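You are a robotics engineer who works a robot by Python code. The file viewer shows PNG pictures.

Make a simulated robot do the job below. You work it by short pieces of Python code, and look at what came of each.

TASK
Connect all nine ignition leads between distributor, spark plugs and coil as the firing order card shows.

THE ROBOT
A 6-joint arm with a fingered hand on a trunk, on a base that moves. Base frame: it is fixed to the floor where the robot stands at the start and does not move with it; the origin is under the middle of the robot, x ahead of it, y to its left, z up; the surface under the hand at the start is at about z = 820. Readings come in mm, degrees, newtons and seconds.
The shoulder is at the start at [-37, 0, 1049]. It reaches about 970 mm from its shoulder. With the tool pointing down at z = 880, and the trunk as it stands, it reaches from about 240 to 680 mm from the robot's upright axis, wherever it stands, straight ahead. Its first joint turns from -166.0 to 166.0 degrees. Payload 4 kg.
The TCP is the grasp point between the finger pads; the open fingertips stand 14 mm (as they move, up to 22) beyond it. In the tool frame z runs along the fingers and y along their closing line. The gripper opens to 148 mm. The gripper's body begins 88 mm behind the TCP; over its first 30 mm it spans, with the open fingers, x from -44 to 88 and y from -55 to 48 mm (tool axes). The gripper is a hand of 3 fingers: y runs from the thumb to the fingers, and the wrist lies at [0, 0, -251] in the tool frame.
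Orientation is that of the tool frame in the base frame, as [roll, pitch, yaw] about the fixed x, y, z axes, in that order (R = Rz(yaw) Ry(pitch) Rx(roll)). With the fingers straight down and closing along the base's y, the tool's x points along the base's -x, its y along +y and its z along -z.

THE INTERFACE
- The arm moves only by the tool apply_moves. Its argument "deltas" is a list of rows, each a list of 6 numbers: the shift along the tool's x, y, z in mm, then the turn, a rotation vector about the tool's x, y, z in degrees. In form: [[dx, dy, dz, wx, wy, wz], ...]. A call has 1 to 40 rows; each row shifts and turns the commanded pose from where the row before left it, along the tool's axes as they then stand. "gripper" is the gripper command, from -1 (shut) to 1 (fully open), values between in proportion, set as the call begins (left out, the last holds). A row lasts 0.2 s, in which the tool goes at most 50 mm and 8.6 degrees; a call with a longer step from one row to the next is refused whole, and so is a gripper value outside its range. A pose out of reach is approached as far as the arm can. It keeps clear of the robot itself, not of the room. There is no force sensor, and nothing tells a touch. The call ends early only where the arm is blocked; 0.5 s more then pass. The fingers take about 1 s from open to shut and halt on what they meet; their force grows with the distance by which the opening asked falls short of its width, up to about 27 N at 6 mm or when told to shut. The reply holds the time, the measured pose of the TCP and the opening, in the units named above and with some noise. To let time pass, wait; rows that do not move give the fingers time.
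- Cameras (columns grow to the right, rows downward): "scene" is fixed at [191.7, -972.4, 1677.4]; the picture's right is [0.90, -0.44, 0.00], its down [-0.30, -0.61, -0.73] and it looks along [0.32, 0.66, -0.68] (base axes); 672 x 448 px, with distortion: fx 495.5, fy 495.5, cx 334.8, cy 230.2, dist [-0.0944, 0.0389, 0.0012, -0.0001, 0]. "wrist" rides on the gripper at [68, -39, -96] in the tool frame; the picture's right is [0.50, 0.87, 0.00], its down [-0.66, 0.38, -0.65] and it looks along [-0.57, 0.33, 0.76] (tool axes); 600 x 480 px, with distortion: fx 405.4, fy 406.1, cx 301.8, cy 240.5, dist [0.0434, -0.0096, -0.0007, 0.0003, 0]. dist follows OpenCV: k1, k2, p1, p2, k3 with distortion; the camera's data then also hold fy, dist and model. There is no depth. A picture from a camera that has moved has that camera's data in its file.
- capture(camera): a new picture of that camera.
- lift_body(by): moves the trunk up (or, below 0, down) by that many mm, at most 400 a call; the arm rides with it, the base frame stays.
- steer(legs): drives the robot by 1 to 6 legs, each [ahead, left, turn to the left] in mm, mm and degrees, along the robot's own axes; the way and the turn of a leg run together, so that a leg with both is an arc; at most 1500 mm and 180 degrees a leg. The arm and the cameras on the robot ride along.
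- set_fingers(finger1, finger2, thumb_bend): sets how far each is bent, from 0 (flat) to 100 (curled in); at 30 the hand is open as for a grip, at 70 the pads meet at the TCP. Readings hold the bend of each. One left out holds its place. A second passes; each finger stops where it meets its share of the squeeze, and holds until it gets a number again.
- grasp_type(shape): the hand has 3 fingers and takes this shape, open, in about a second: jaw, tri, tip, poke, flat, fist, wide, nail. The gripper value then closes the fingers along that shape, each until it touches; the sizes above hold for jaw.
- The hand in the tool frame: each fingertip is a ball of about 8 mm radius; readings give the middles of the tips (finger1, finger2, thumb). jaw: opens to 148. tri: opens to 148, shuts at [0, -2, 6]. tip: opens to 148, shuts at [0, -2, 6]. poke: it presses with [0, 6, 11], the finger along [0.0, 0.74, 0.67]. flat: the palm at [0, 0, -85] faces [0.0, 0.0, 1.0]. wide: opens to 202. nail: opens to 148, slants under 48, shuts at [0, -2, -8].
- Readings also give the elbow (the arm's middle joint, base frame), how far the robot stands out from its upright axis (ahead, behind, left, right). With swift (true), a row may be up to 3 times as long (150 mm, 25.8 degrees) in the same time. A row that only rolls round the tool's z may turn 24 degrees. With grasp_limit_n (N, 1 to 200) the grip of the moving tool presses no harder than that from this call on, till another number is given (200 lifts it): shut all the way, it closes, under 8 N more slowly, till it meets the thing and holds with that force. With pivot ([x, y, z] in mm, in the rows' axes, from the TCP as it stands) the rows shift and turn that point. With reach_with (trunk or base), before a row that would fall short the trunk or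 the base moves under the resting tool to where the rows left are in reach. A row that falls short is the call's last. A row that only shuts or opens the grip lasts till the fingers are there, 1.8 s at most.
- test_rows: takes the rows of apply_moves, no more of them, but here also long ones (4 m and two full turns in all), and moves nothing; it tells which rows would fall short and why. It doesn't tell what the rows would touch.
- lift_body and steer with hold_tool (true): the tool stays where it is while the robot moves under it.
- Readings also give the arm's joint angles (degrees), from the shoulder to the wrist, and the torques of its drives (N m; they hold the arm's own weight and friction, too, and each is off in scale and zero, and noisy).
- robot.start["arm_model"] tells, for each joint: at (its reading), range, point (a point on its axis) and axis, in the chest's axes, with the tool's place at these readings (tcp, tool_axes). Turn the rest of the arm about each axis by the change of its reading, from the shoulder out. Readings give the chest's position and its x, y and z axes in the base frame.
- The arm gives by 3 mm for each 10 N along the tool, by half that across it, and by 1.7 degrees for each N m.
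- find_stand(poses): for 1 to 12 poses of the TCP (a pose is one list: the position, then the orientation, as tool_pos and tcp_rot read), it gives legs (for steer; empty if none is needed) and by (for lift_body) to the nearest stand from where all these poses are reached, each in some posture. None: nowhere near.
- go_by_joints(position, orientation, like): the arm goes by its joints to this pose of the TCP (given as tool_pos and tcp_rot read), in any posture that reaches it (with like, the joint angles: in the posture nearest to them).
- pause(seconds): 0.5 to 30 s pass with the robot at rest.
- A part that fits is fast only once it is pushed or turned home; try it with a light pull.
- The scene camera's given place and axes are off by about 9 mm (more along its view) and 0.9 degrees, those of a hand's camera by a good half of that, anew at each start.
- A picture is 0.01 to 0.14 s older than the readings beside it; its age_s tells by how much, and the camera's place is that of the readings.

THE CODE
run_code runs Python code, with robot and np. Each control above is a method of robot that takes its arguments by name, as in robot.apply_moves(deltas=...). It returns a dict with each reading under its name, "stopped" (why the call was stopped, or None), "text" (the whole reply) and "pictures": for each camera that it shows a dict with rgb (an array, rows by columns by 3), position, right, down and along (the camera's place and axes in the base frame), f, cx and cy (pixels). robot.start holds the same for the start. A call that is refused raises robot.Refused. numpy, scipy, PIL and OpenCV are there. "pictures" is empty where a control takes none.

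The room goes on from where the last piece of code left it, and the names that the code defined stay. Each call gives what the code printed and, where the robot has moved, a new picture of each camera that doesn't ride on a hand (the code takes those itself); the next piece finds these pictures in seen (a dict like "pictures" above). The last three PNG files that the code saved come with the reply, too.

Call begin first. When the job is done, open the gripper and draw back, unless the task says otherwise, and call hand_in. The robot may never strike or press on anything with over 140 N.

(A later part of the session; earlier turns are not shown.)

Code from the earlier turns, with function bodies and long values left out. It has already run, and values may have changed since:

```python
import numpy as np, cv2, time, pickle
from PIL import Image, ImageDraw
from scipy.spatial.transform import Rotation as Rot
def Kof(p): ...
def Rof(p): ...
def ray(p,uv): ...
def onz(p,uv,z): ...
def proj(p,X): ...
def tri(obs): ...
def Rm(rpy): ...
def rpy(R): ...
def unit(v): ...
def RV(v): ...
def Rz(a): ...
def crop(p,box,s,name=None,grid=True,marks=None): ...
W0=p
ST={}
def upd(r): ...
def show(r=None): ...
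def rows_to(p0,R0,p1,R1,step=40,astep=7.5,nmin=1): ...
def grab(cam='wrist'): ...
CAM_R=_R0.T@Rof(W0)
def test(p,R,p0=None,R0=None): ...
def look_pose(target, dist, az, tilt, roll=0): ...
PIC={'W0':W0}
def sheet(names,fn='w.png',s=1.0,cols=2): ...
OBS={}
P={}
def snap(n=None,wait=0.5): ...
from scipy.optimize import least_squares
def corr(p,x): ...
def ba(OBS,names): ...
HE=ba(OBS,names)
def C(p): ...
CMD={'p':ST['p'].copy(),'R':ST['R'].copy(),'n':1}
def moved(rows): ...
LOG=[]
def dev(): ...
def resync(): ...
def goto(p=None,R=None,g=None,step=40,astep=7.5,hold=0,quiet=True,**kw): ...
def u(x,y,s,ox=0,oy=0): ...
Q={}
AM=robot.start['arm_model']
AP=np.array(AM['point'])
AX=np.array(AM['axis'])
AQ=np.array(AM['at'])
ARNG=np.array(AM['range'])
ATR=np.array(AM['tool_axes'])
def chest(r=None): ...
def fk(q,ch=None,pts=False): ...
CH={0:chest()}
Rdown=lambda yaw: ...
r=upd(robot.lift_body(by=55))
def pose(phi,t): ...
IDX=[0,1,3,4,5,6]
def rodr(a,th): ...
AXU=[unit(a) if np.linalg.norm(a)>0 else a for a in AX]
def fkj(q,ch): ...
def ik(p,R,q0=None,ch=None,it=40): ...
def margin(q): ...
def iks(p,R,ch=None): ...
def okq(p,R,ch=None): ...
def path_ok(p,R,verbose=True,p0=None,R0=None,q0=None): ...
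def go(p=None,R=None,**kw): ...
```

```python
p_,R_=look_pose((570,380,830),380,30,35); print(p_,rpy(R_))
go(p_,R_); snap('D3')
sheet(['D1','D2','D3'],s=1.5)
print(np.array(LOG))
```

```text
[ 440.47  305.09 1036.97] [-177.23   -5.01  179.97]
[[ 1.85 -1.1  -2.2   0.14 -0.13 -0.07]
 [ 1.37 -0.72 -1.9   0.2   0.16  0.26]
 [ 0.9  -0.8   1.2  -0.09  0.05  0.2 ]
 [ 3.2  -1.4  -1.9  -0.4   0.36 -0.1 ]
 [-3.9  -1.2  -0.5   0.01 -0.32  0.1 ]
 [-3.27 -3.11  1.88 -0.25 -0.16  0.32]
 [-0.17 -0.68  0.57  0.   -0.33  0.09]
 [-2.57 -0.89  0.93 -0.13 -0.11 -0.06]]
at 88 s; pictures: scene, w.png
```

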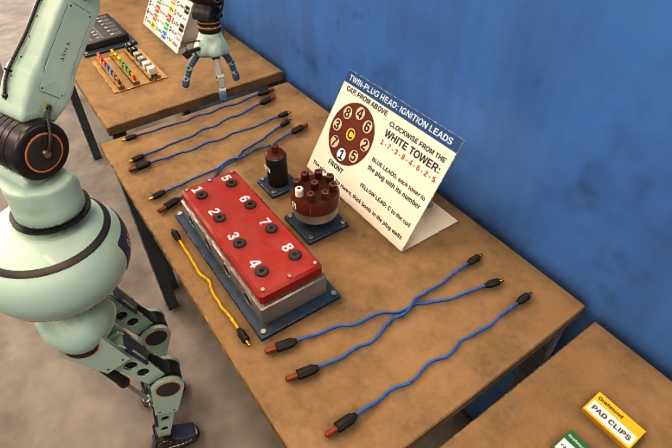

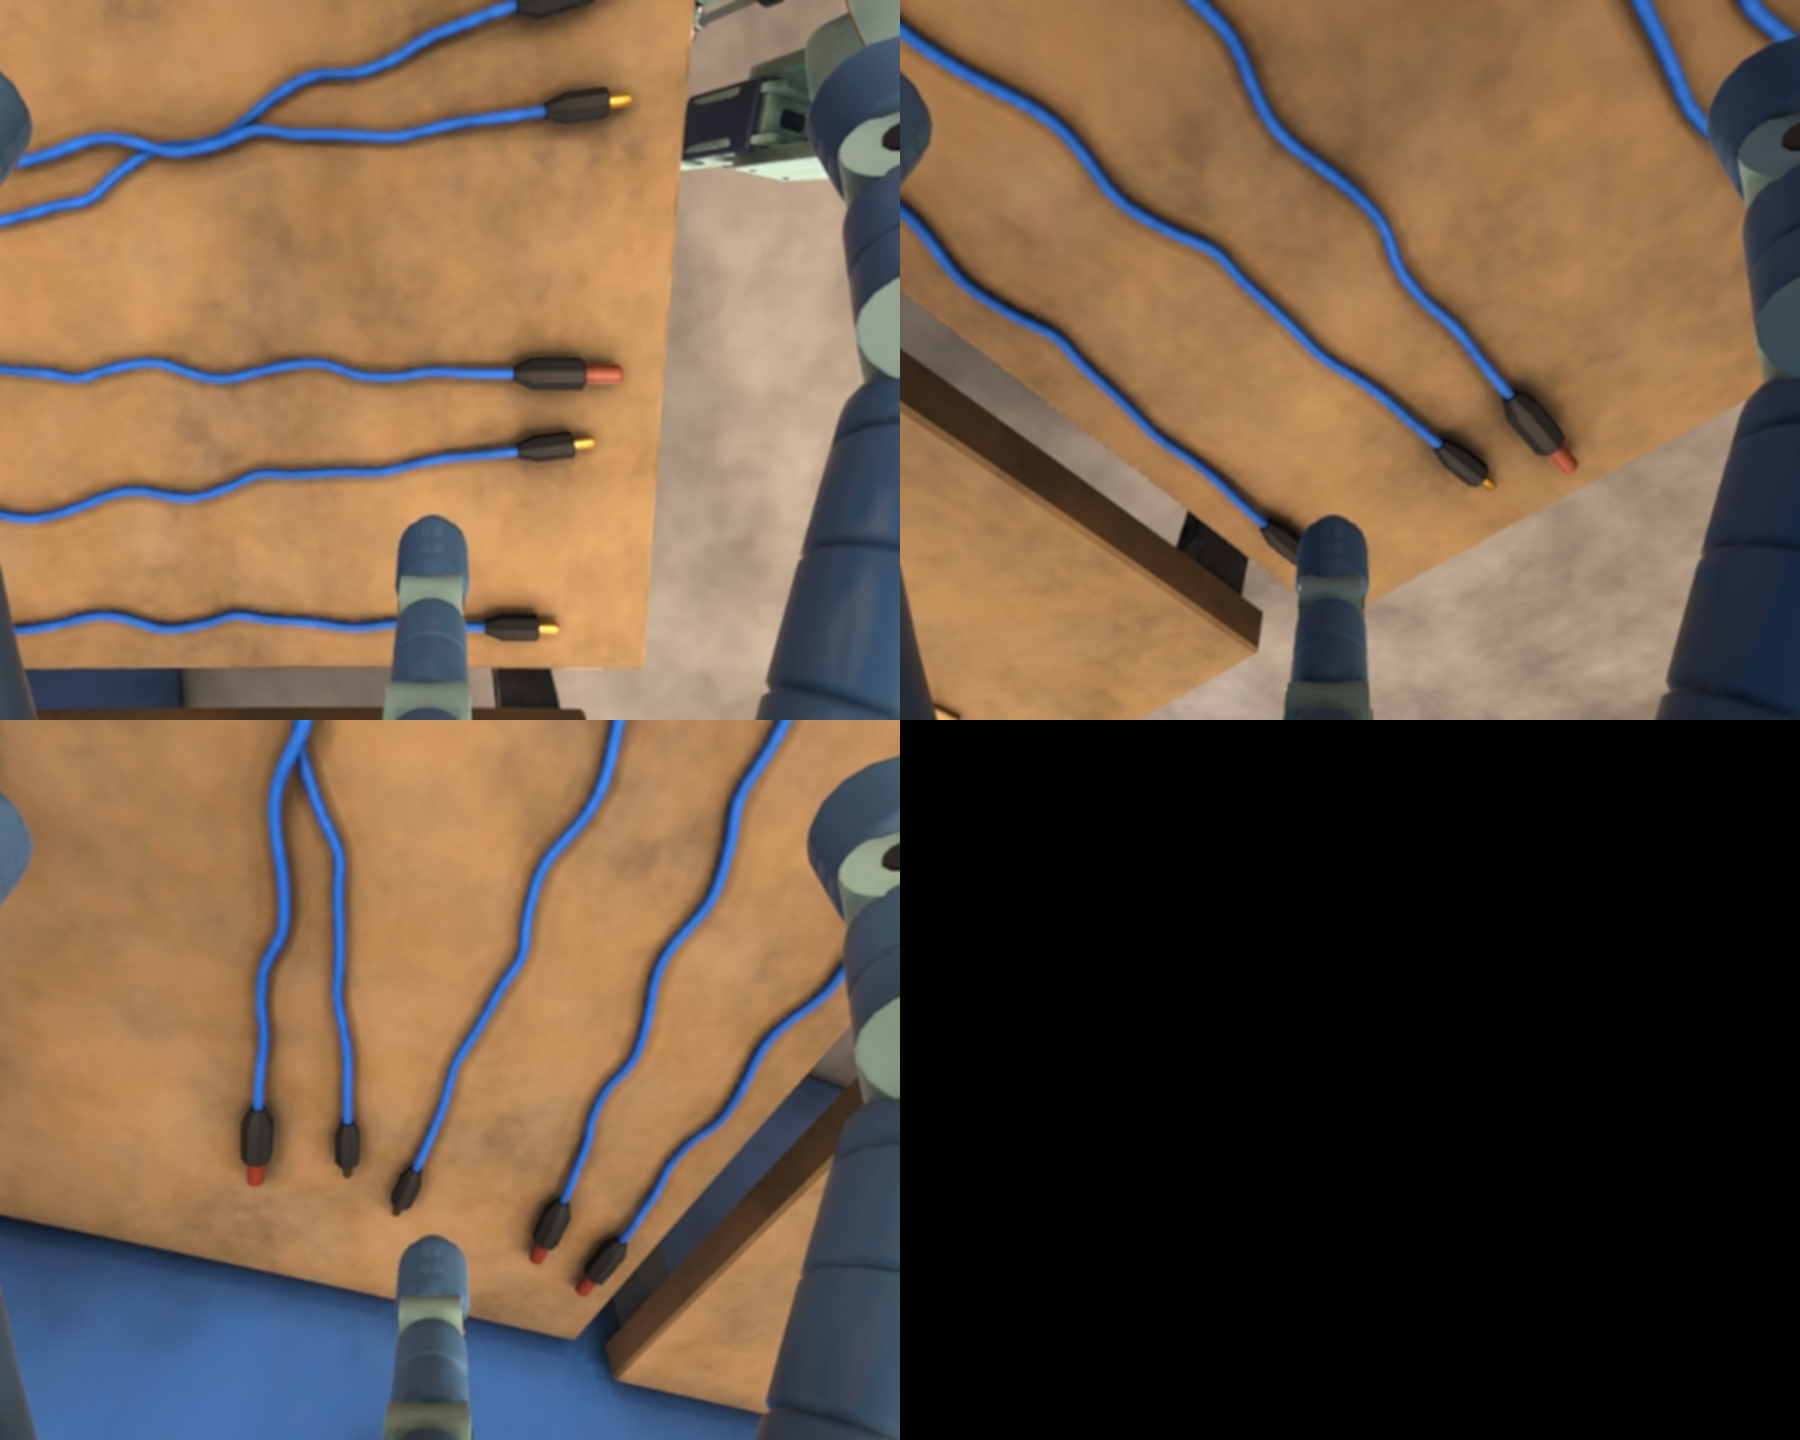

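```python
CAM_P=np.array([68.,-39.,-96.5])
def toolcam(p=None):
    q={k:v for k,v in W0.items() if k in('f','fy','cx','cy','dist')};q['position']=CAM_P.copy();q['right'],q['down'],q['along']=CAM_R.T
    q=corr(q,HE)
    if p is not None:q['rgb']=p['rgb']
    return q
TC=toolcam(); print(TC['position'])
ims=[]
for n,gap in [('G1',44),('G2',22)]:
    goto(g=gap/74-1,hold=3); p=snap(n); print(ST['r']['fingertips'],ST['r']['finger_gap'])
    I=crop(p,(0,100,600,480),2.5); d=ImageDraw.Draw(I)
    for t in p['tips']:
        c=proj(TC,t); rr=8*405/np.linalg.norm(t-TC['position'])*2.5; X,Y=(c[0]+.5)*2.5,(c[1]-100+.5)*2.5; d.ellipse([X-rr,Y-rr,X+rr,Y+rr],outline=(255,0,0))
    I.save(n+'.png')
for i in range(8):
    goto(CMD['p']+np.array([0,0,3*(-1)**i])); p=grab(); f,_=fk(ST['r']['joint angles'])
    print(ST['p']-CMD['p'],p['position']-CMD['R']@CAM_P-CMD['p'],f-CMD['p'],dev()[1])
```

```text
[ 70.11 -35.1  -97.69]
[[25.9, 15.8, 7.1], [-26.6, 15.5, 5.2], [0.1, -29.4, 5.8]] 43.8
[[16.6, 9.1, 5.8], [-17.1, 10.9, 5.6], [0.0, -18.5, 6.7]] 22.0
[-0.57 -0.79  0.83] [-0.7  -1.63 -0.21] [ 1.15 -0.35  1.79] [-0.23 -0.31  0.15]
[-1.87 -1.49  0.33] [-1.   -0.93 -0.51] [-0.15  0.16  1.22] [-0.33 -0.11  0.06]
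[-1.97 -0.99  0.73] [-0.7  -1.33 -1.61] [ 1.15 -0.44  1.82] [-0.13 -0.21  0.14]
[-1.27 -0.69  0.83] [-1.3  -1.23 -0.21] [ 0.03 -0.89  1.22] [-0.23 -0.11  0.25]
[-1.27 -0.89  0.93] [-1.2  -1.13 -0.01] [-0.03 -1.11  0.79] [-0.23 -0.11  0.25]
[-1.37 -1.69 -1.17] [-2.6  -2.03 -1.11] [-0.84 -1.43  0.57] [-0.23 -0.11  0.25]
[-0.87 -1.89 -0.37] [-1.8  -0.73 -2.61] [ 0.33 -0.85  0.74] [-0.23 -0.11  0.25]
[-1.07 -1.59  0.83] [-1.3  -0.83 -2.51] [ 0.77 -0.34  0.78] [-0.23 -0.11  0.25]
at 98 s; pictures: scene, G1.png, G2.png
```

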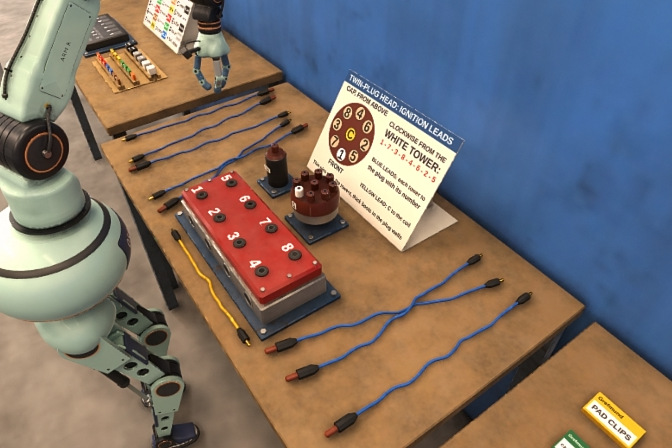

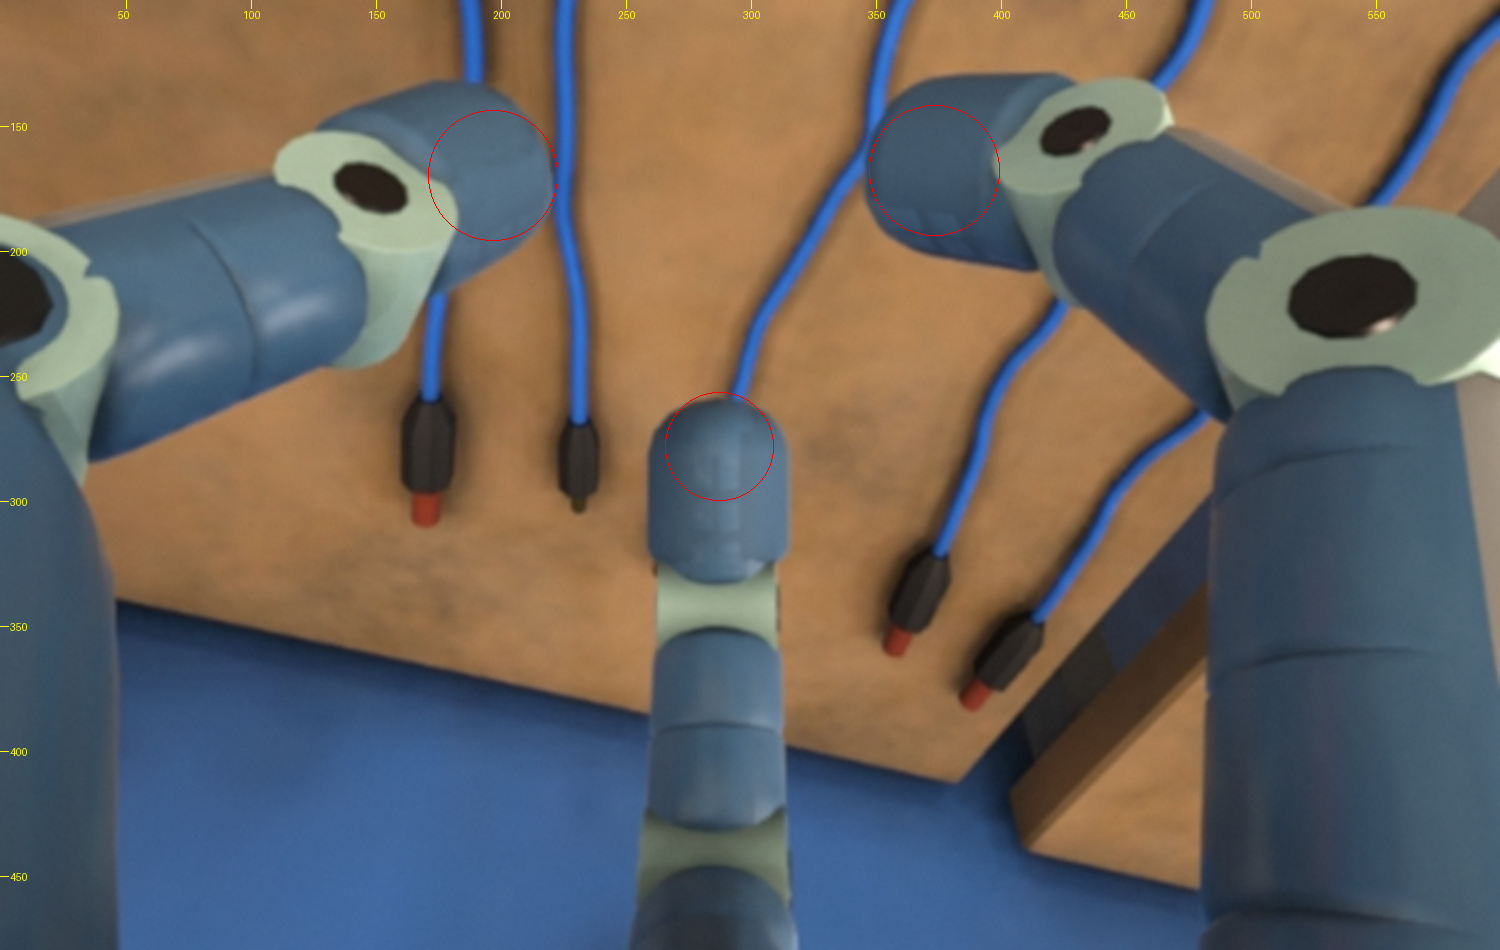

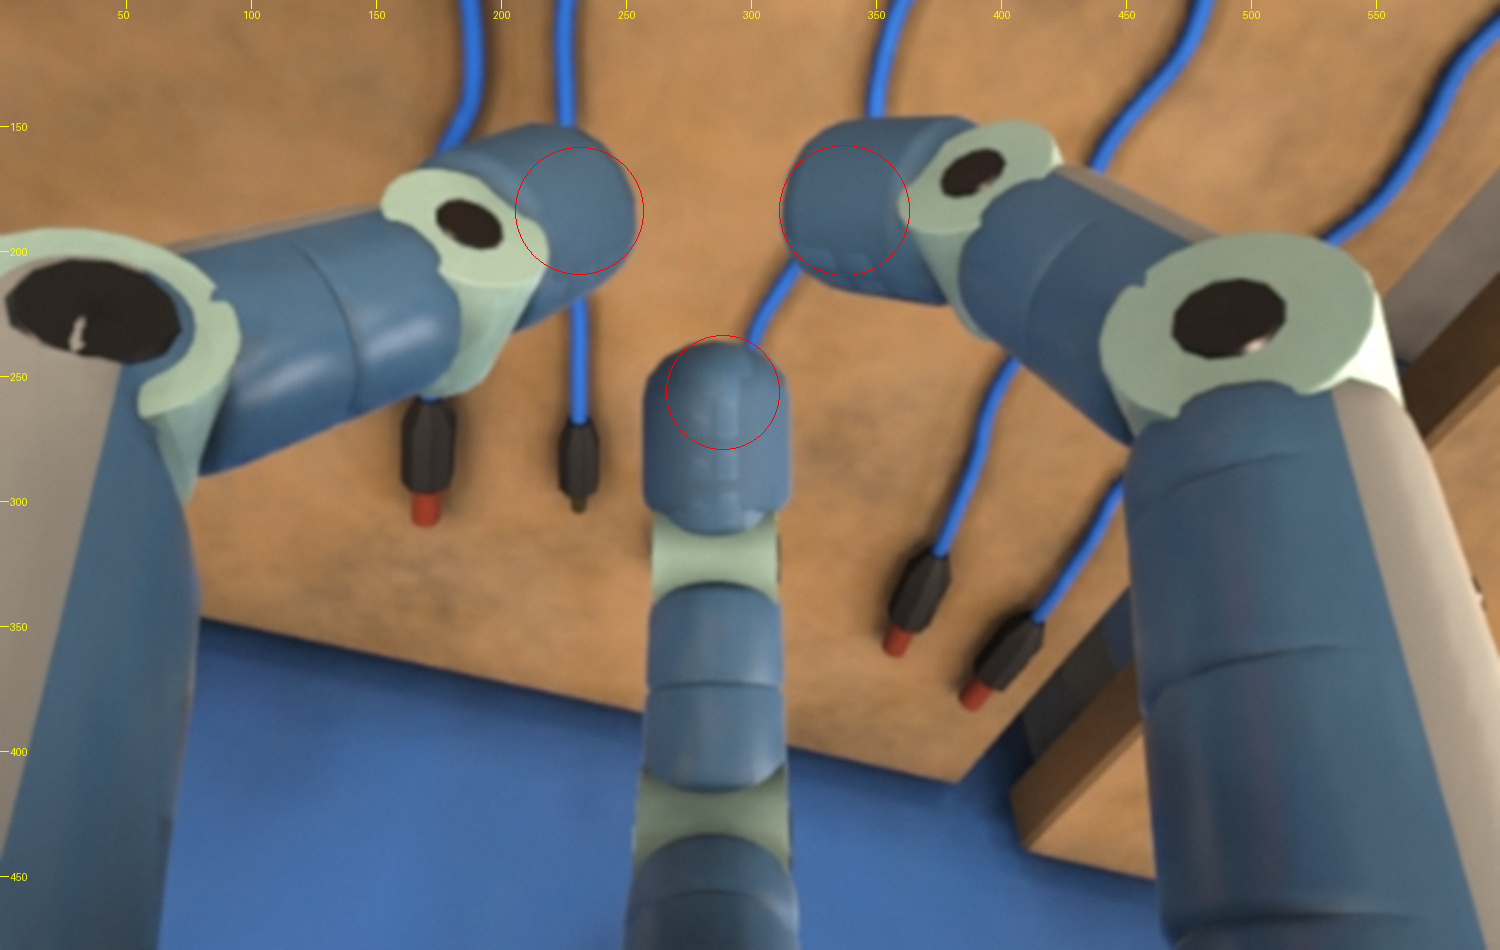

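```python
rad=np.array([.866,.5,0]);nn=np.array([.5,-.866,0])
for n,uvs in [('G1',[(1076,131),(1352,296)]),('G2',[(972,172),(1228,318)])]:
    for uv,off in zip(uvs,[9,9.5]):
        o,d=ray(TC,(uv[0]/2.5-.5,100+uv[1]/2.5-.5)); X=o+d*(off-o@nn)/(d@nn); print(n,X@rad,X[2])
def est():
    f,Rf=fk(ST['r']['joint angles']); return (ST['p']+f-np.array([1.3,.5,.6])*0)/2, ST['R']@RV(Rot.from_matrix(ST['R'].T@Rf).as_rotvec(degrees=True)/2)
def ends(p,tip,tail,z):
    a=onz(C(p),tip,z);b=onz(C(p),tail,z);d=a-b
    return a,b,np.degrees(np.arctan2(d[1],d[0])),np.linalg.norm(d)
print('L4',ends('D1',u(631,100,1.5),u(545,112,1.5),834))
print('L3',ends('D1',u(623,375,1.5),u(514,374,1.5),835))
print('L2',ends('D1',u(594,442,1.5),u(517,452,1.5),834))
print('L1',ends('D1',u(558,629,1.5),u(485,628,1.5),834))
print(tri([(C('D1'),u(517,452,1.5)),(C('D2'),u(1440,445,1.5,900))]),tri([(C('D1'),u(623,375,1.5)),(C('D2'),u(1573,468,1.5,900))]))
print(tri([(C('D1'),u(643,667,1.5)),(C('D2'),u(1362,608,1.5,900))]))
print('nbr',tri([(C('D1'),u(584,712,1.5)),(C('D2'),u(1262,612,1.5,900))]))
print('nbr',tri([(C('W0'),u(848,803,2)),(C('D3'),u(612,1379,1.5,0,720))]),tri([(C('W0'),u(812,765,2)),(C('D3'),u(575,1338,1.5,0,720))]))
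```

```text
G1 45.85775289443823 -12.699637156811562
G1 56.49893799760562 -44.932539862224694
G2 35.748336246887256 -11.504992068126015
G2 49.380593433679124 -42.8214861653269
L4 (array([176.92, 162.69, 834.  ]), array([223.91, 177.29, 834.  ]), np.float64(-162.7367475466459), np.float64(49.20661256395893))
L3 (array([144.89, 319.35, 835.  ]), array([211.67, 330.47, 835.  ]), np.float64(-170.54473833454324), np.float64(67.70009562659708))
L2 (array([152.94, 365.1 , 834.  ]), array([199.86, 380.13, 834.  ]), np.float64(-162.2354858812581), np.float64(49.270858425510845))
L1 (array([149.07, 496.69, 834.  ]), array([197.44, 504.45, 834.  ]), np.float64(-170.88145957465053), np.float64(48.98724798489851))
(array([200.58, 377.68, 836.13]), [1.71, 1.71]) (array([146.24, 316.94, 837.32]), [2.08, 2.08])
(array([ 92.8 , 497.68, 837.8 ]), [11.38, 11.38])
nbr (array([113.86, 563.21, 819.98]), [1.64, 1.64])
nbr (array([771.02, 670.23, 852.58]), [1.07, 1.07]) (array([776.28, 640.01, 820.08]), [1.13, 1.13])
at 98 s; pictures: none, as the robot has not moved
```

```python
def hvec(phi): return np.array([np.cos(np.radians(phi)),np.sin(np.radians(phi)),0])
def G(gap): return gap/74-1
def sync():
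    f,Rf=fk(ST['r']['joint angles']); CMD['p']=(ST['p']+f)/2; CMD['R']=ST['R']@RV(Rot.from_matrix(ST['R'].T@Rf).as_rotvec(degrees=True)/2)
phi=197.3; Gp=np.array([176.9,162.7,835])-30*hvec(phi); Rg=pose(phi,50)
go((330,260,1000),pose(phi,20),g=G(36))
go(Gp-Rg@np.array([0,9.5,6])+[0,0,45],Rg); print(dev()); p=snap('E1'); show()
sheet(['E1'],s=2)
```

```text
(array([-1.2 , -1.47, -0.93]), array([-0.32,  0.01,  0.1 ]))
t 102.1 pos [203.1, 170.1, 890.5] rot [-130.0, 0.2, 107.3] gap 35.6 bend [60.0, 60.0, 60.0] 
  tips [[22.3, 12.5, 5.8], [-22.0, 13.0, 6.8], [0.7, -26.4, 6.5]] 
  q [-29.5, 46.9, 0.0, 111.2, 8.1, 67.2, 6.6] base [3.3, 2.1, -0.2] trunk [-310.0, 7.0]
at 102 s; pictures: scene, w.png
```

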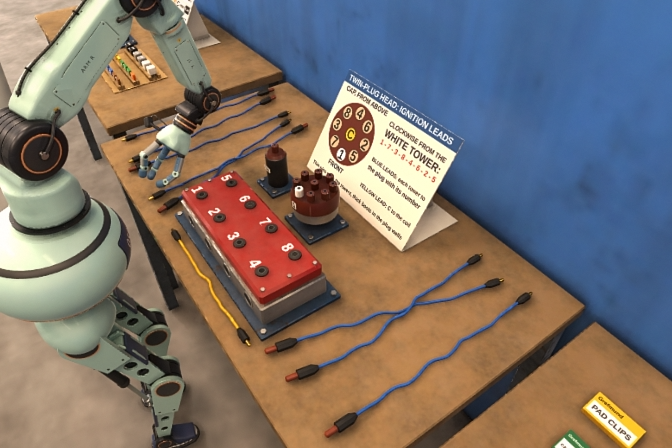

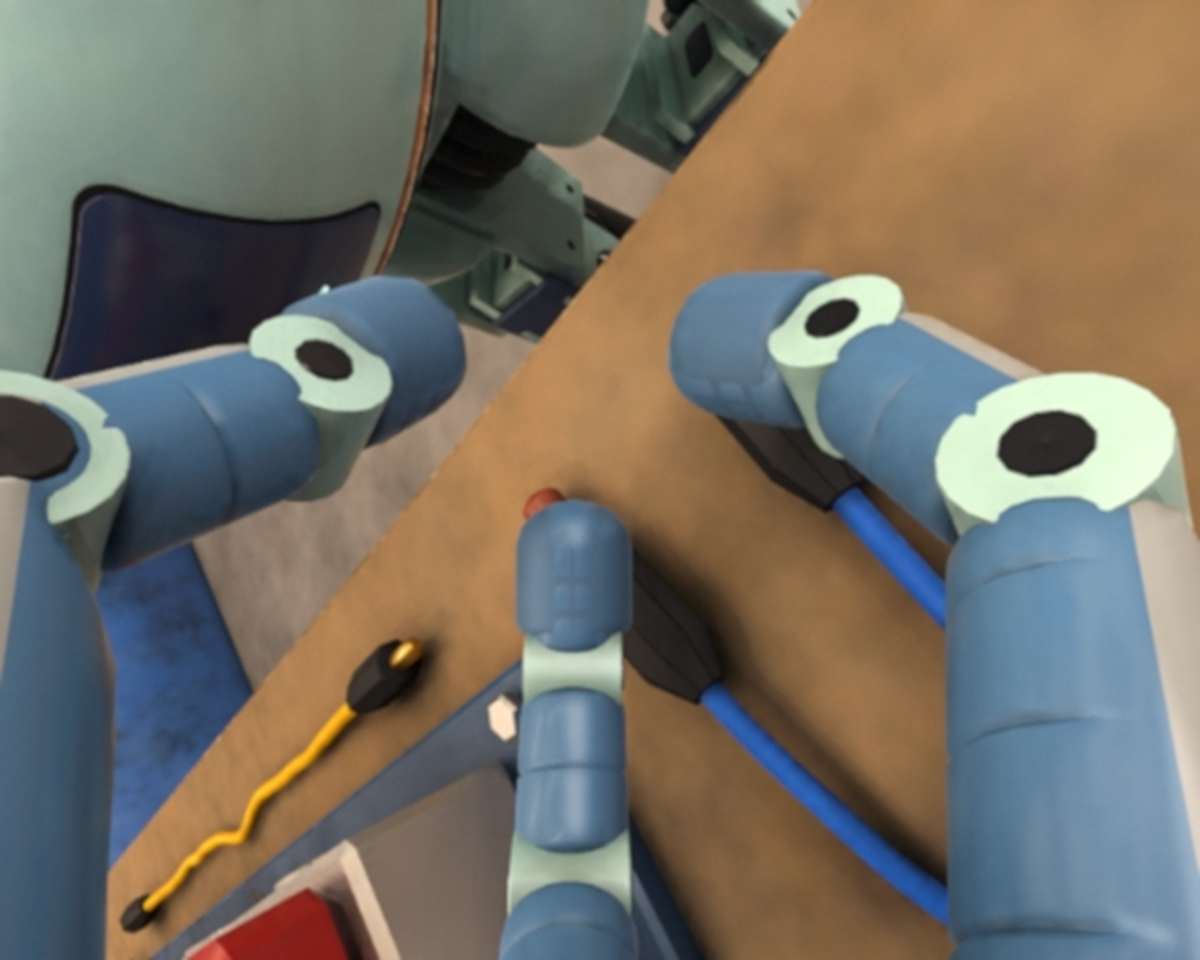

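```python
MODEL={'pin':[(-12.5,2.2),(-11,3),(0,3),(0,8.4),(23,8.4),(37,4.5)],'boot':[(-24,4.5),(-22,5.8),(0,5.8),(0,10),(30,10),(44,4.8)]}
def conn_pts(kind,sh,a,n=16):
    a=unit(a);e1=unit(np.cross(a,[0.1,0.2,1] if abs(a[2])<.9 else [1,0,0]));e2=np.cross(a,e1);th=np.linspace(0,2*np.pi,n,endpoint=False)
    return [sh-a*s+r*(np.outer(np.cos(th),e1)+np.outer(np.sin(th),e2)) for s,r in MODEL[kind]]
def draw_conn(I,cam,kind,sh,a,box,s,col=(0,255,0)):
    d=ImageDraw.Draw(I);rings=[(proj(cam,r)-box[:2]+.5)*s for r in conn_pts(kind,np.array(sh,float),a,24)]
    for grp in [rings[0:3],rings[3:6]]:
        h=cv2.convexHull(np.vstack(grp).astype(np.float32))[:,0]; d.line([tuple(x) for x in np.vstack([h,h[:1]])],fill=col)
    for k in (3,5): d.line([tuple(x) for x in np.vstack([rings[k],rings[k][:1]])],fill=col)
def bright(rgb,g=0.65): return (255*(rgb/255.)**g).astype(np.uint8)
def view(p,conns=(),box=(150,60,480,330),s=3.5,name='w.png',tconns=(),marks=None,g=0.7):
    box=np.array(box);I=crop(bright(p['rgb'],g),box,s,marks=marks)
    for k,sh,a in conns: draw_conn(I,C(p),k,sh,a,box,s)
    for k,sh,a in tconns: draw_conn(I,TC,k,sh,a,box,s,(255,0,255))
    if name:I.save(name)
    return I
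sh=np.array([176.9,162.7,834.5])-12*hvec(phi)
sync();go(Gp-Rg@np.array([0,9.5,6])+[0,0,14],Rg,step=15); print(dev()); p=snap('E2')
view(p,[('pin',sh,hvec(phi))]);
```

```text
(array([ 1.  ,  0.63, -0.33]), array([ 0.03, -0.1 ,  0.2 ]))
at 104 s; pictures: scene, w.png
```

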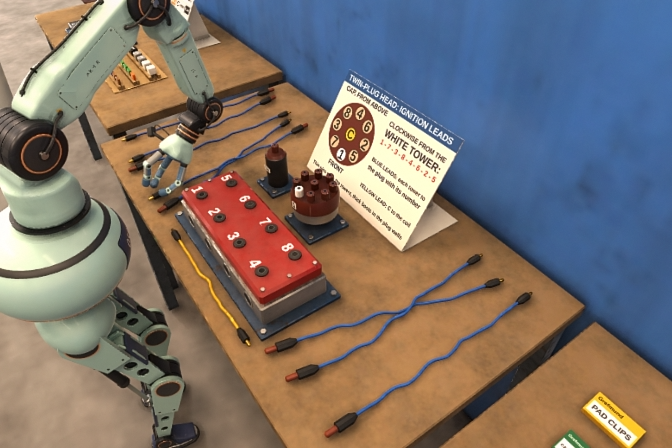

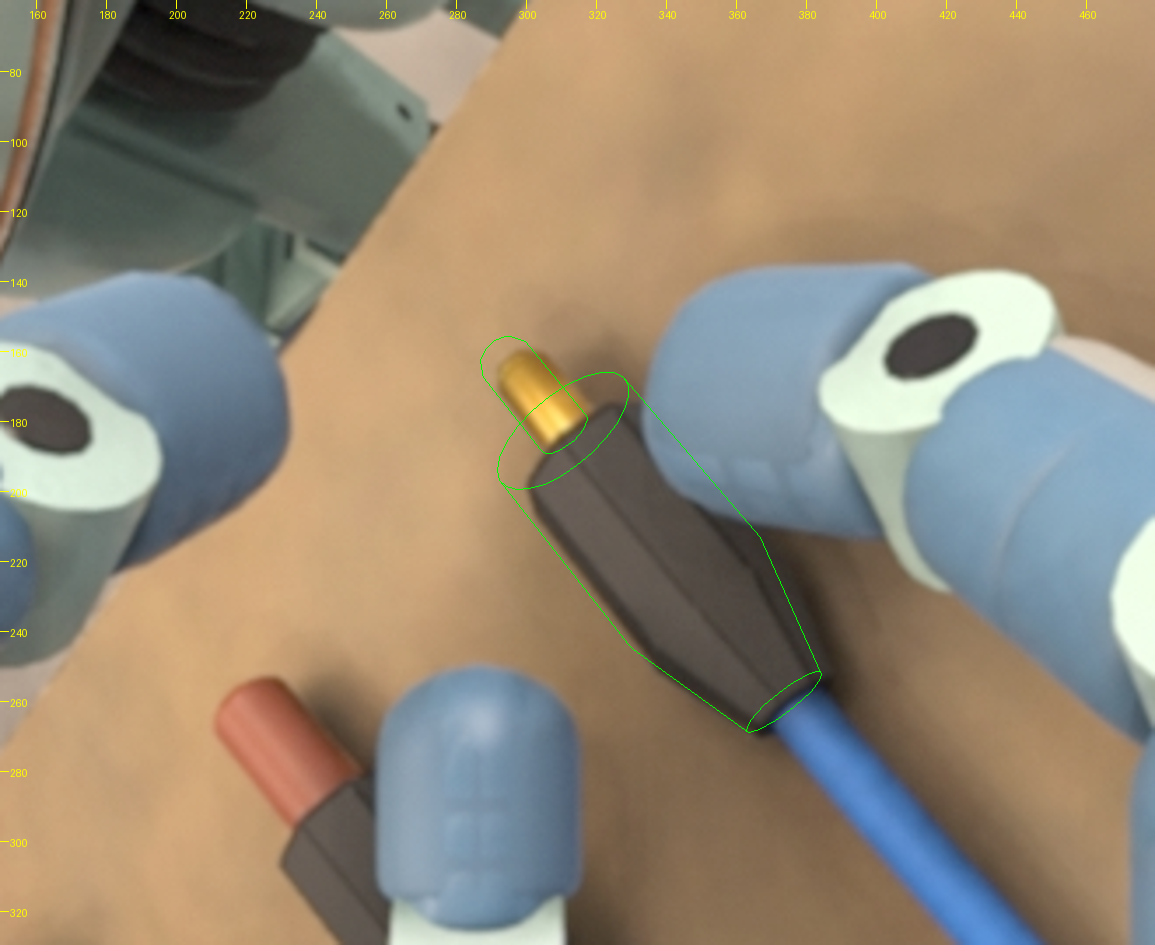

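```python
MODEL={'pin':[(-14.5,2.2),(-13,3),(0,3),(0,7.4),(22,7.4),(35,4.3)],'boot':[(-24,4.5),(-22,5.8),(0,5.8),(0,9.7),(30,9.7),(44,4.8)]}
def tq(): return np.array(ST['r']['joint torques'])[IDX]
def force(t0,t1=None):
    t1=tq() if t1 is None else t1
    _,_,J,_=fkj(np.array(ST['r']['joint angles']),chest()); Jv=J[:3]/1000; w=np.array([1,1,1,3,3,3.])
    return -np.linalg.lstsq(Jv.T*w[:,None],(t1-t0)*w,rcond=None)[0]
goto(g=G(30),hold=2)
base=Gp-Rg@np.array([0,9.5,6])
goto(base+[0,0,8]);t0=tq()
for dz in [6,5,4,3,2,1,0,-1,-2,-3]:
    goto(base+[0,0,dz]); F=force(t0); tp=np.array(ST['r']['fingertips']); print(dz,dev()[0],'F',F,tq()-t0,(tp@CMD['R'].T+CMD['p'])[:,2])
    if F[2]>7: break
p=snap('E3'); view(p,[('pin',sh-2*hvec(phi),hvec(phi))]);
```

```text
6 [-1.2  -1.27  0.17] F [-0.14  0.03 -0.23] [-0.43 -0.1  -0.12 -0.08  0.03  0.04] [838.97 840.12 865.8 ]
5 [-0.4   0.63  0.37] F [-0.15  0.08 -0.03] [-0.29  0.19 -0.39 -0.08  0.04  0.05] [837.97 839.12 864.8 ]
4 [-0.2  -0.07  1.07] F [-0.15 -0.07 -0.42] [-0.41 -0.11 -0.2  -0.05  0.07  0.02] [836.97 838.12 863.8 ]
3 [-0.4  -0.97  1.27] F [-0.36  0.1  -0.28] [-0.28 -0.08 -0.28 -0.1   0.03  0.05] [835.97 837.12 862.8 ]
2 [-0.9   0.23  0.87] F [0.17 0.15 0.21] [-0.33  0.12  0.04 -0.07  0.    0.04] [834.97 836.12 861.8 ]
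1 [-0.5  -1.47  0.57] F [-0.26  0.1  -0.65] [-0.21 -0.26 -0.06 -0.07  0.09  0.01] [833.97 835.12 860.8 ]
0 [-0.1  -1.67  0.07] F [ 0.06  0.41 -0.39] [ 0.01 -0.29  0.47 -0.08  0.06 -0.05] [832.97 834.12 859.8 ]
-1 [ 1.3   0.53 -0.93] F [ 0.4  -0.03 -0.5 ] [-0.53  0.04  0.03 -0.02  0.17  0.08] [831.97 833.12 858.8 ]
-2 [ 0.7  -0.57  0.87] F [-0.34 -0.18 -0.81] [-0.46 -0.52  0.01 -0.04  0.06  0.04] [830.97 832.12 857.8 ]
-3 [0.5  0.63 0.47] F [-0.94 -0.1  -0.99] [-0.22 -0.49 -0.5  -0.09  0.06  0.03] [829.97 831.12 856.8 ]
at 110 s; pictures: scene, w.png
```

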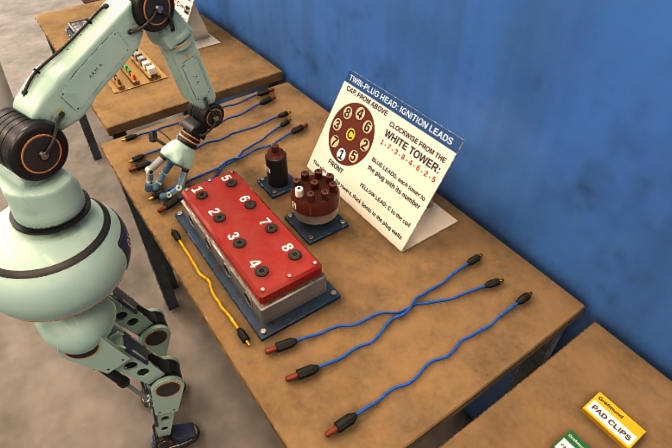

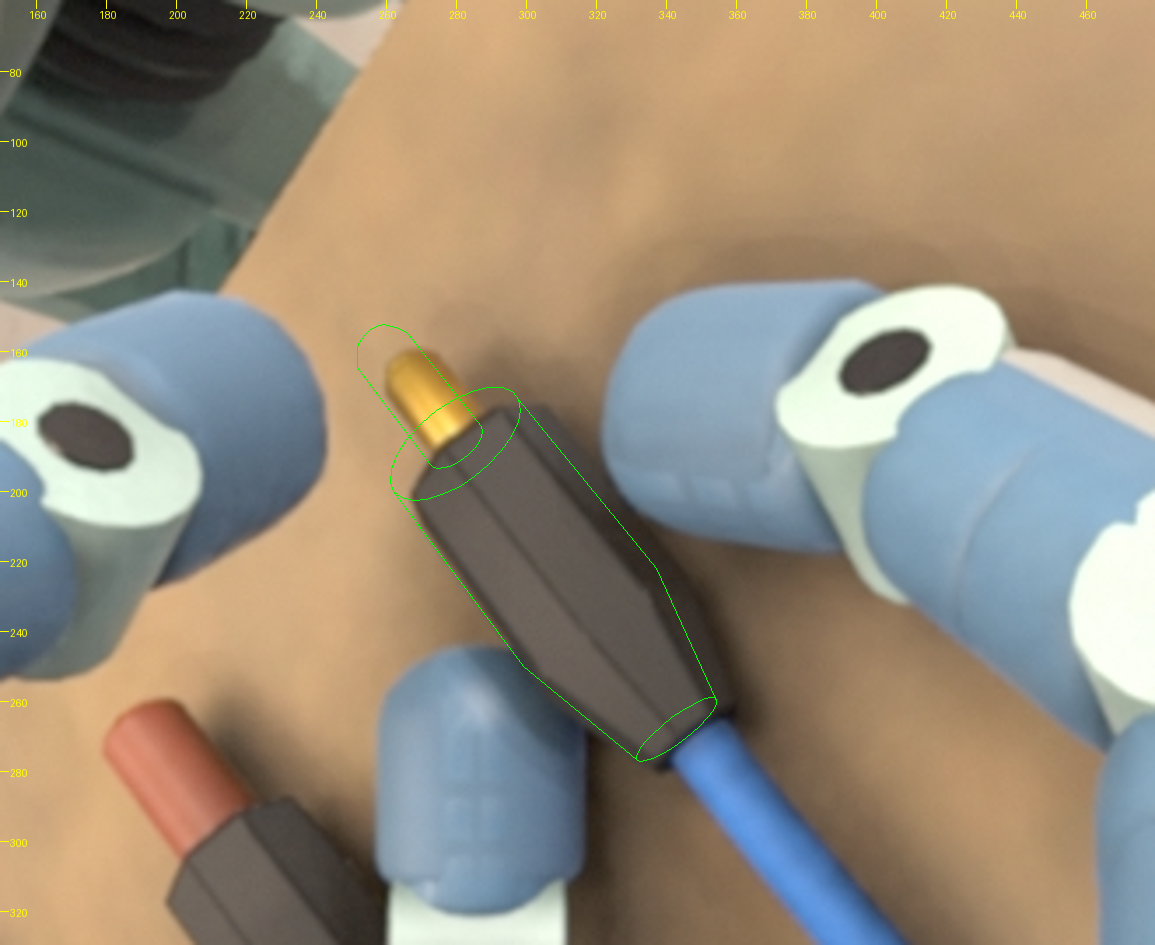

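```python
for dz in [-4,-5,-6,-7,-8,-9,-10,-11]:
    goto(base+[0,0,dz]); F=force(t0); tp=np.array(ST['r']['fingertips']); print(dz,dev()[0],'F',F,tq()-t0,(tp@CMD['R'].T+CMD['p'])[:,2])
    if np.linalg.norm(F)>4: break
p=snap('E4'); view(p,[('pin',sh-2*hvec(phi),hvec(phi))]);
```

```text
-4 [ 0.5  -0.77  0.47] F [-0.45 -0.06 -0.66] [-0.4  -0.28 -0.29 -0.08  0.07  0.03] [828.97 830.12 855.8 ]
-5 [0.8  0.63 1.47] F [-0.57 -0.16 -0.96] [-0.2  -0.64 -0.01 -0.03  0.05  0.02] [827.97 829.12 854.8 ]
-6 [0.3  0.63 0.37] F [-0.86 -0.04 -0.54] [-0.23 -0.63 -0.11 -0.1  -0.07  0.03] [826.97 828.12 853.8 ]
-7 [0.5  0.73 0.97] F [0.   0.29 1.46] [-0.44  0.3   0.05 -0.16 -0.28  0.05] [826.8  826.49 852.8 ]
-8 [0.6  0.23 1.87] F [0.07 0.67 2.59] [ 0.1   0.31  0.66 -0.18 -0.54 -0.02] [825.93 826.96 851.8 ]
-9 [0.3  0.13 2.77] F [-0.1   1.08  5.48] [ 0.07  1.37  0.1  -0.36 -1.03  0.  ] [826.52 826.59 850.8 ]
at 114 s; pictures: scene, w.png
```

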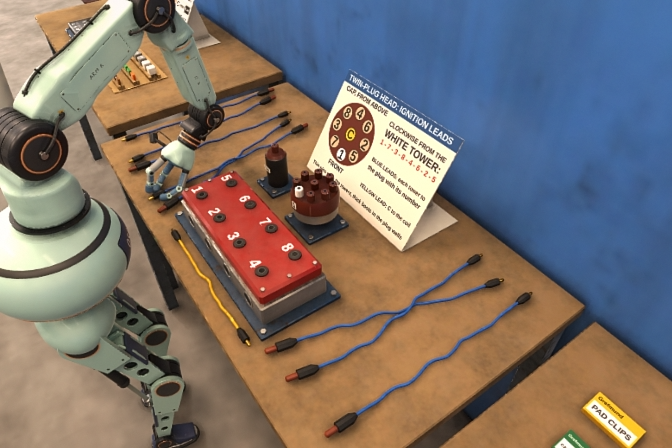

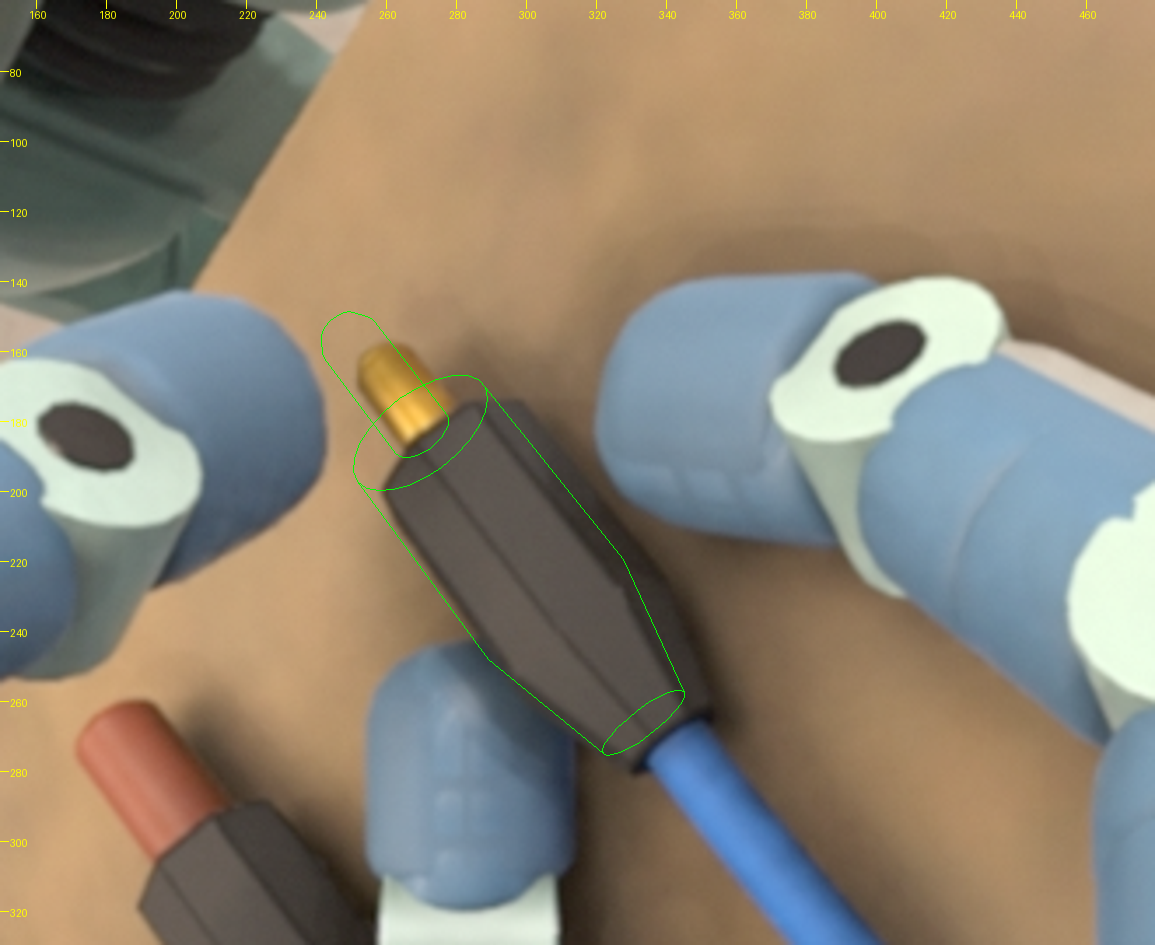

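```python
goto(base+[0,0,-6.5]); ZT=820
from scipy import ndimage as ndi
def ringfit(p,cam,X,r_in,r_out=None,span=3.0):
    # refine centre of a socket (thin bright ring round a disc) on its horizontal plane; returns pixel
    g=p['rgb'].astype(np.float32); g=g[...,1]*.5+g[...,2]*.5
    res=0.2;L=r_in*1.7+span;ax=np.arange(-L,L+res/2,res);gx,gy=np.meshgrid(ax,ax)
    uv=proj(cam,np.c_[X[0]+gx.ravel(),X[1]+gy.ravel(),np.full(gx.size,X[2])])
    if uv.min()<0 or uv[:,0].max()>g.shape[1]-1 or uv[:,1].max()>g.shape[0]-1: return None,0
    im=ndi.map_coordinates(g,[uv[:,1],uv[:,0]],order=3).reshape(gx.shape)
    rr=np.linspace(r_in*0.45,r_in*1.5,14);th=np.linspace(0,2*np.pi,36,endpoint=False)
    def cost(c):
        v=ndi.map_coordinates(im,[(c[1]+L+np.outer(rr,np.sin(th)))/res,(c[0]+L+np.outer(rr,np.cos(th)))/res],order=1,mode='nearest')
        return v.var(1).mean()/(v.var()+1e-6)
    cs=[(x,y) for x in np.arange(-span,span+.01,.75) for y in np.arange(-span,span+.01,.75)]
    c0=cs[int(np.argmin([cost(c) for c in cs]))]
    from scipy.optimize import minimize
    s=minimize(cost,c0,method='Nelder-Mead',options=dict(xatol=.02,fatol=1e-4,initial_simplex=np.array(c0)+np.array([[0,0],[.4,0],[0,.4]])))
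    return proj(cam,X+np.r_[s.x,0]),1-s.fun
OBS2={}
for k in OBS:
    for n,uv in OBS[k].items():
        X=onz(C(n),uv,P[k][2]); uv2,sc=ringfit(PIC[n],C(n),X,7.0 if k[0]=='w' else 4.3,span=1.5)
        if uv2 is not None and sc>0.6 and np.linalg.norm(uv2-uv)<2.5: OBS2.setdefault(k,{})[n]=uv2
print(sum(len(v) for v in OBS.values()),sum(len(v) for v in OBS2.values()))
def camavg(p):
    # nominal camera pose, averaged over the picture's own data and the tool reading
    q=dict(p);q['position']=(p['position']+p['tp']+p['tR']@CAM_P)/2
    R=Rof(p);R=R@RV(Rot.from_matrix(R.T@p['tR']@CAM_R).as_rotvec(degrees=True)/2);q['right'],q['down'],q['along']=R.T
    return q
cp=np.array([68.,-39,-96]);CAM_P=cp
Rs=Rot.from_matrix([PIC[n]['tR'].T@Rof(PIC[n]) for n in PIC]).mean().as_matrix(); print(Rot.from_matrix(CAM_R.T@Rs).as_rotvec(degrees=True),np.mean([PIC[n]['tR'].T@(PIC[n]['position']-PIC[n]['tp']) for n in PIC],0)); CAM_R=Rs
tcp_px=proj(TC,[0,0,6])
for k in ['b1tail','b2tail','b1tip','b2tip','b3tip','ytip','bolt']:
    OBS2[k]={n:np.array(uv) for n,uv in zip(['C1','C2','C3'],F_[k])} if 'F_' in globals() else None
F_={'b1tip':[u(392,343,2),u(338,240,1.5),u(1416,150,1.5,900)],'b1tail':[u(594,383,2),u(492,195,1.5),u(1456,307,1.5,900)],
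'b2tip':[u(422,535,2),u(432,363,1.5),u(1258,247,1.5,900)],'b2tail':[u(599,565,2),u(569,329,1.5),u(1313,386,1.5,900)],
'b3tip':[u(451,776,2),u(544,521,1.5),u(1011,386,1.5,900)],'ytip':[u(322,243,2),u(259,198,1.5),u(1469,60,1.5,900)],'bolt':[u(437,218,2),u(316,136,1.5),u(1537,143,1.5,900)]}
for k in F_: OBS2[k]={n:np.array(uv) for n,uv in zip(['C1','C2','C3'],F_[k])}; P[k]=Q[k]
ZP={'b1tip':830,'b2tip':830,'b3tip':830,'b1tail':830.5,'b2tail':830.5,'ytip':828}
def ba2(OBS,useZ=True,useT=True):
    keys=sorted(OBS);names=sorted({n for k in keys for n in OBS[k]});nk=len(keys);CA={n:camavg(PIC[n]) for n in names}
    T0={k:v for k,v in W0.items() if k in('f','fy','cx','cy','dist')};T0['position']=CAM_P.copy();T0['right'],T0['down'],T0['along']=CAM_R.T
    def res(x):
        X=x[6:6+3*nk].reshape(-1,3);D=x[6+3*nk:].reshape(-1,6);out=[x[:3]/4,x[3:6]/.6,(D[:,:3]/0.6).ravel(),(D[:,3:]/0.12).ravel()]
        for j,n in enumerate(names):
            ks=[i for i,k in enumerate(keys) if n in OBS[k]]
            sg=np.array([0.2 if keys[i][0] in 'wtc' else 1.0 for i in ks])[:,None]
            out.append(((np.atleast_2d(proj(corr(CA[n],x[:6]+D[j]),X[ks]))-np.array([OBS[keys[i]][n] for i in ks]))/sg).ravel())
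        if useZ: out.append(np.array([(X[keys.index(k)][2]-z)/1.0 for k,z in ZP.items() if k in keys]))
        if useT: out.append((proj(corr(T0,x[:6]),[0,0,6])-tcp_px)/1.5)
        return np.concatenate(out)
    x0=np.r_[HE,np.concatenate([P[k] for k in keys]),np.zeros(6*len(names))]
    s=least_squares(res,x0,loss='soft_l1',f_scale=2);cov=np.linalg.inv(s.jac.T@s.jac)
    print('HE',s.x[:6],'sd',np.sqrt(np.diag(cov))[:6],'rms',np.sqrt(np.mean(s.fun**2)),'cam',corr(T0,s.x[:6])['position'],'tcp px',proj(corr(T0,s.x[:6]),[0,0,6])-tcp_px)
    PP={k:s.x[6+3*i:9+3*i] for i,k in enumerate(keys)}
    print('pitch',np.linalg.norm(PP['w1']-PP['w4'])/3,np.linalg.norm(PP['w1']-PP['w5']),np.linalg.norm(PP['t1']-PP['t4'])/2,'z',PP['w6'][2],PP['tC'][2],PP['b1tail'][2],'pose noise',s.x[6+3*nk:].reshape(-1,6).std(0))
    return s.x[:6],PP
ba2(OBS2,False,False);ba2(OBS2,True,False);H2,PP=ba2(OBS2)
```

```text
124 115
[-0.11  0.11 -0.  ] [ 67.14 -39.23 -95.39]
HE [ 4.7   0.75  2.44 -0.36  0.38  0.29] sd [0.42 1.02 1.73 0.06 0.09 0.17] rms 0.35624225886696476 cam [ 68.47 -33.85 -94.65] tcp px [-1.38  2.25]
pitch 99.32612355144431 79.54270169131348 43.68779191707272 z 926.8226424333257 956.7033015145913 833.366966112675 pose noise [0.24 0.29 0.36 0.04 0.03 0.03]
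HE [ 4.7   0.06  3.42 -0.36  0.36  0.32] sd [0.42 0.72 1.41 0.06 0.09 0.17] rms 0.3644666496217767 cam [ 68.37 -33.79 -93.45] tcp px [-1.39  4.32]
pitch 99.46493126953384 79.65841348620398 43.750775070285755 z 925.251956925664 955.18081967683 830.6988267221494 pose noise [0.26 0.3  0.35 0.04 0.03 0.03]
HE [ 4.5   1.01  2.09 -0.35  0.4   0.24] sd [0.36 0.49 1.2  0.06 0.09 0.16] rms 0.3761853356434317 cam [ 68.41 -34.04 -95.08] tcp px [-0.85  1.56]
pitch 99.30956759350927 79.52497977892308 43.6784555337485 z 927.3051620266159 957.1656346913973 830.7876358070401 pose noise [0.29 0.32 0.38 0.05 0.04 0.03]
at 114 s; pictures: scene
```

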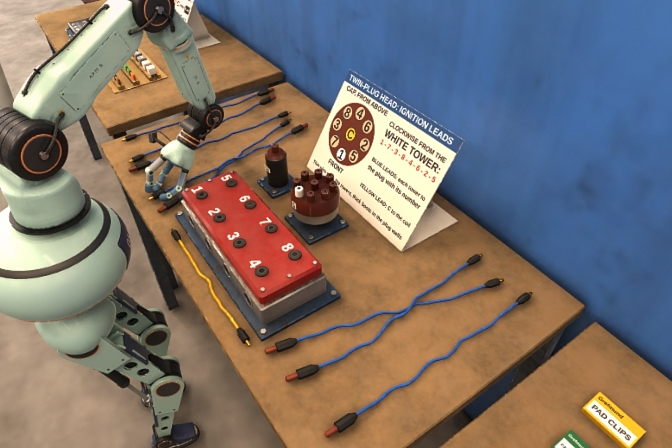

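```python
HE=H2; P.update(PP); TC=toolcam()
def C(p): return corr(camavg(PIC[p] if isinstance(p,str) else p),HE)
p=snap('E5')
def camcmd(p=None):
    q=dict(TC);q['position']=CMD['p']+CMD['R']@TC['position'];q['right'],q['down'],q['along']=(CMD['R']@Rof(TC)).T
    if p is not None:q['rgb']=p['rgb']
    return q
print(ends('E4',(259,163),(342,270),828), ends('E2',(298,164),(374,260),828),ends('D1',u(631,100,1.5),u(545,112,1.5),828))
a,b,ph,L=ends('E4',(259,163),(342,270),828)
view(p,[('pin',b+35*hvec(ph),hvec(ph))]);
print((np.array(ST['r']['fingertips'])@CMD['R'].T+CMD['p']-(b+35*hvec(ph)))@Rz(ph))
```

```text
(array([177.95, 160.5 , 828.  ]), array([224.06, 174.8 , 828.  ]), np.float64(-162.76258877570726), np.float64(48.274568047249446)) (array([177.44, 160.65, 828.  ]), array([223.41, 173.98, 828.  ]), np.float64(-163.8262707084462), np.float64(47.86970738775864)) (array([175.83, 160.45, 828.  ]), array([223.32, 175.13, 828.  ]), np.float64(-162.8273020905318), np.float64(49.70045601714477))
[[-18.05 -21.25  -1.21]
 [-18.    17.25  -1.42]
 [  4.17  -2.72  25.3 ]]
at 115 s; pictures: scene, w.png
```

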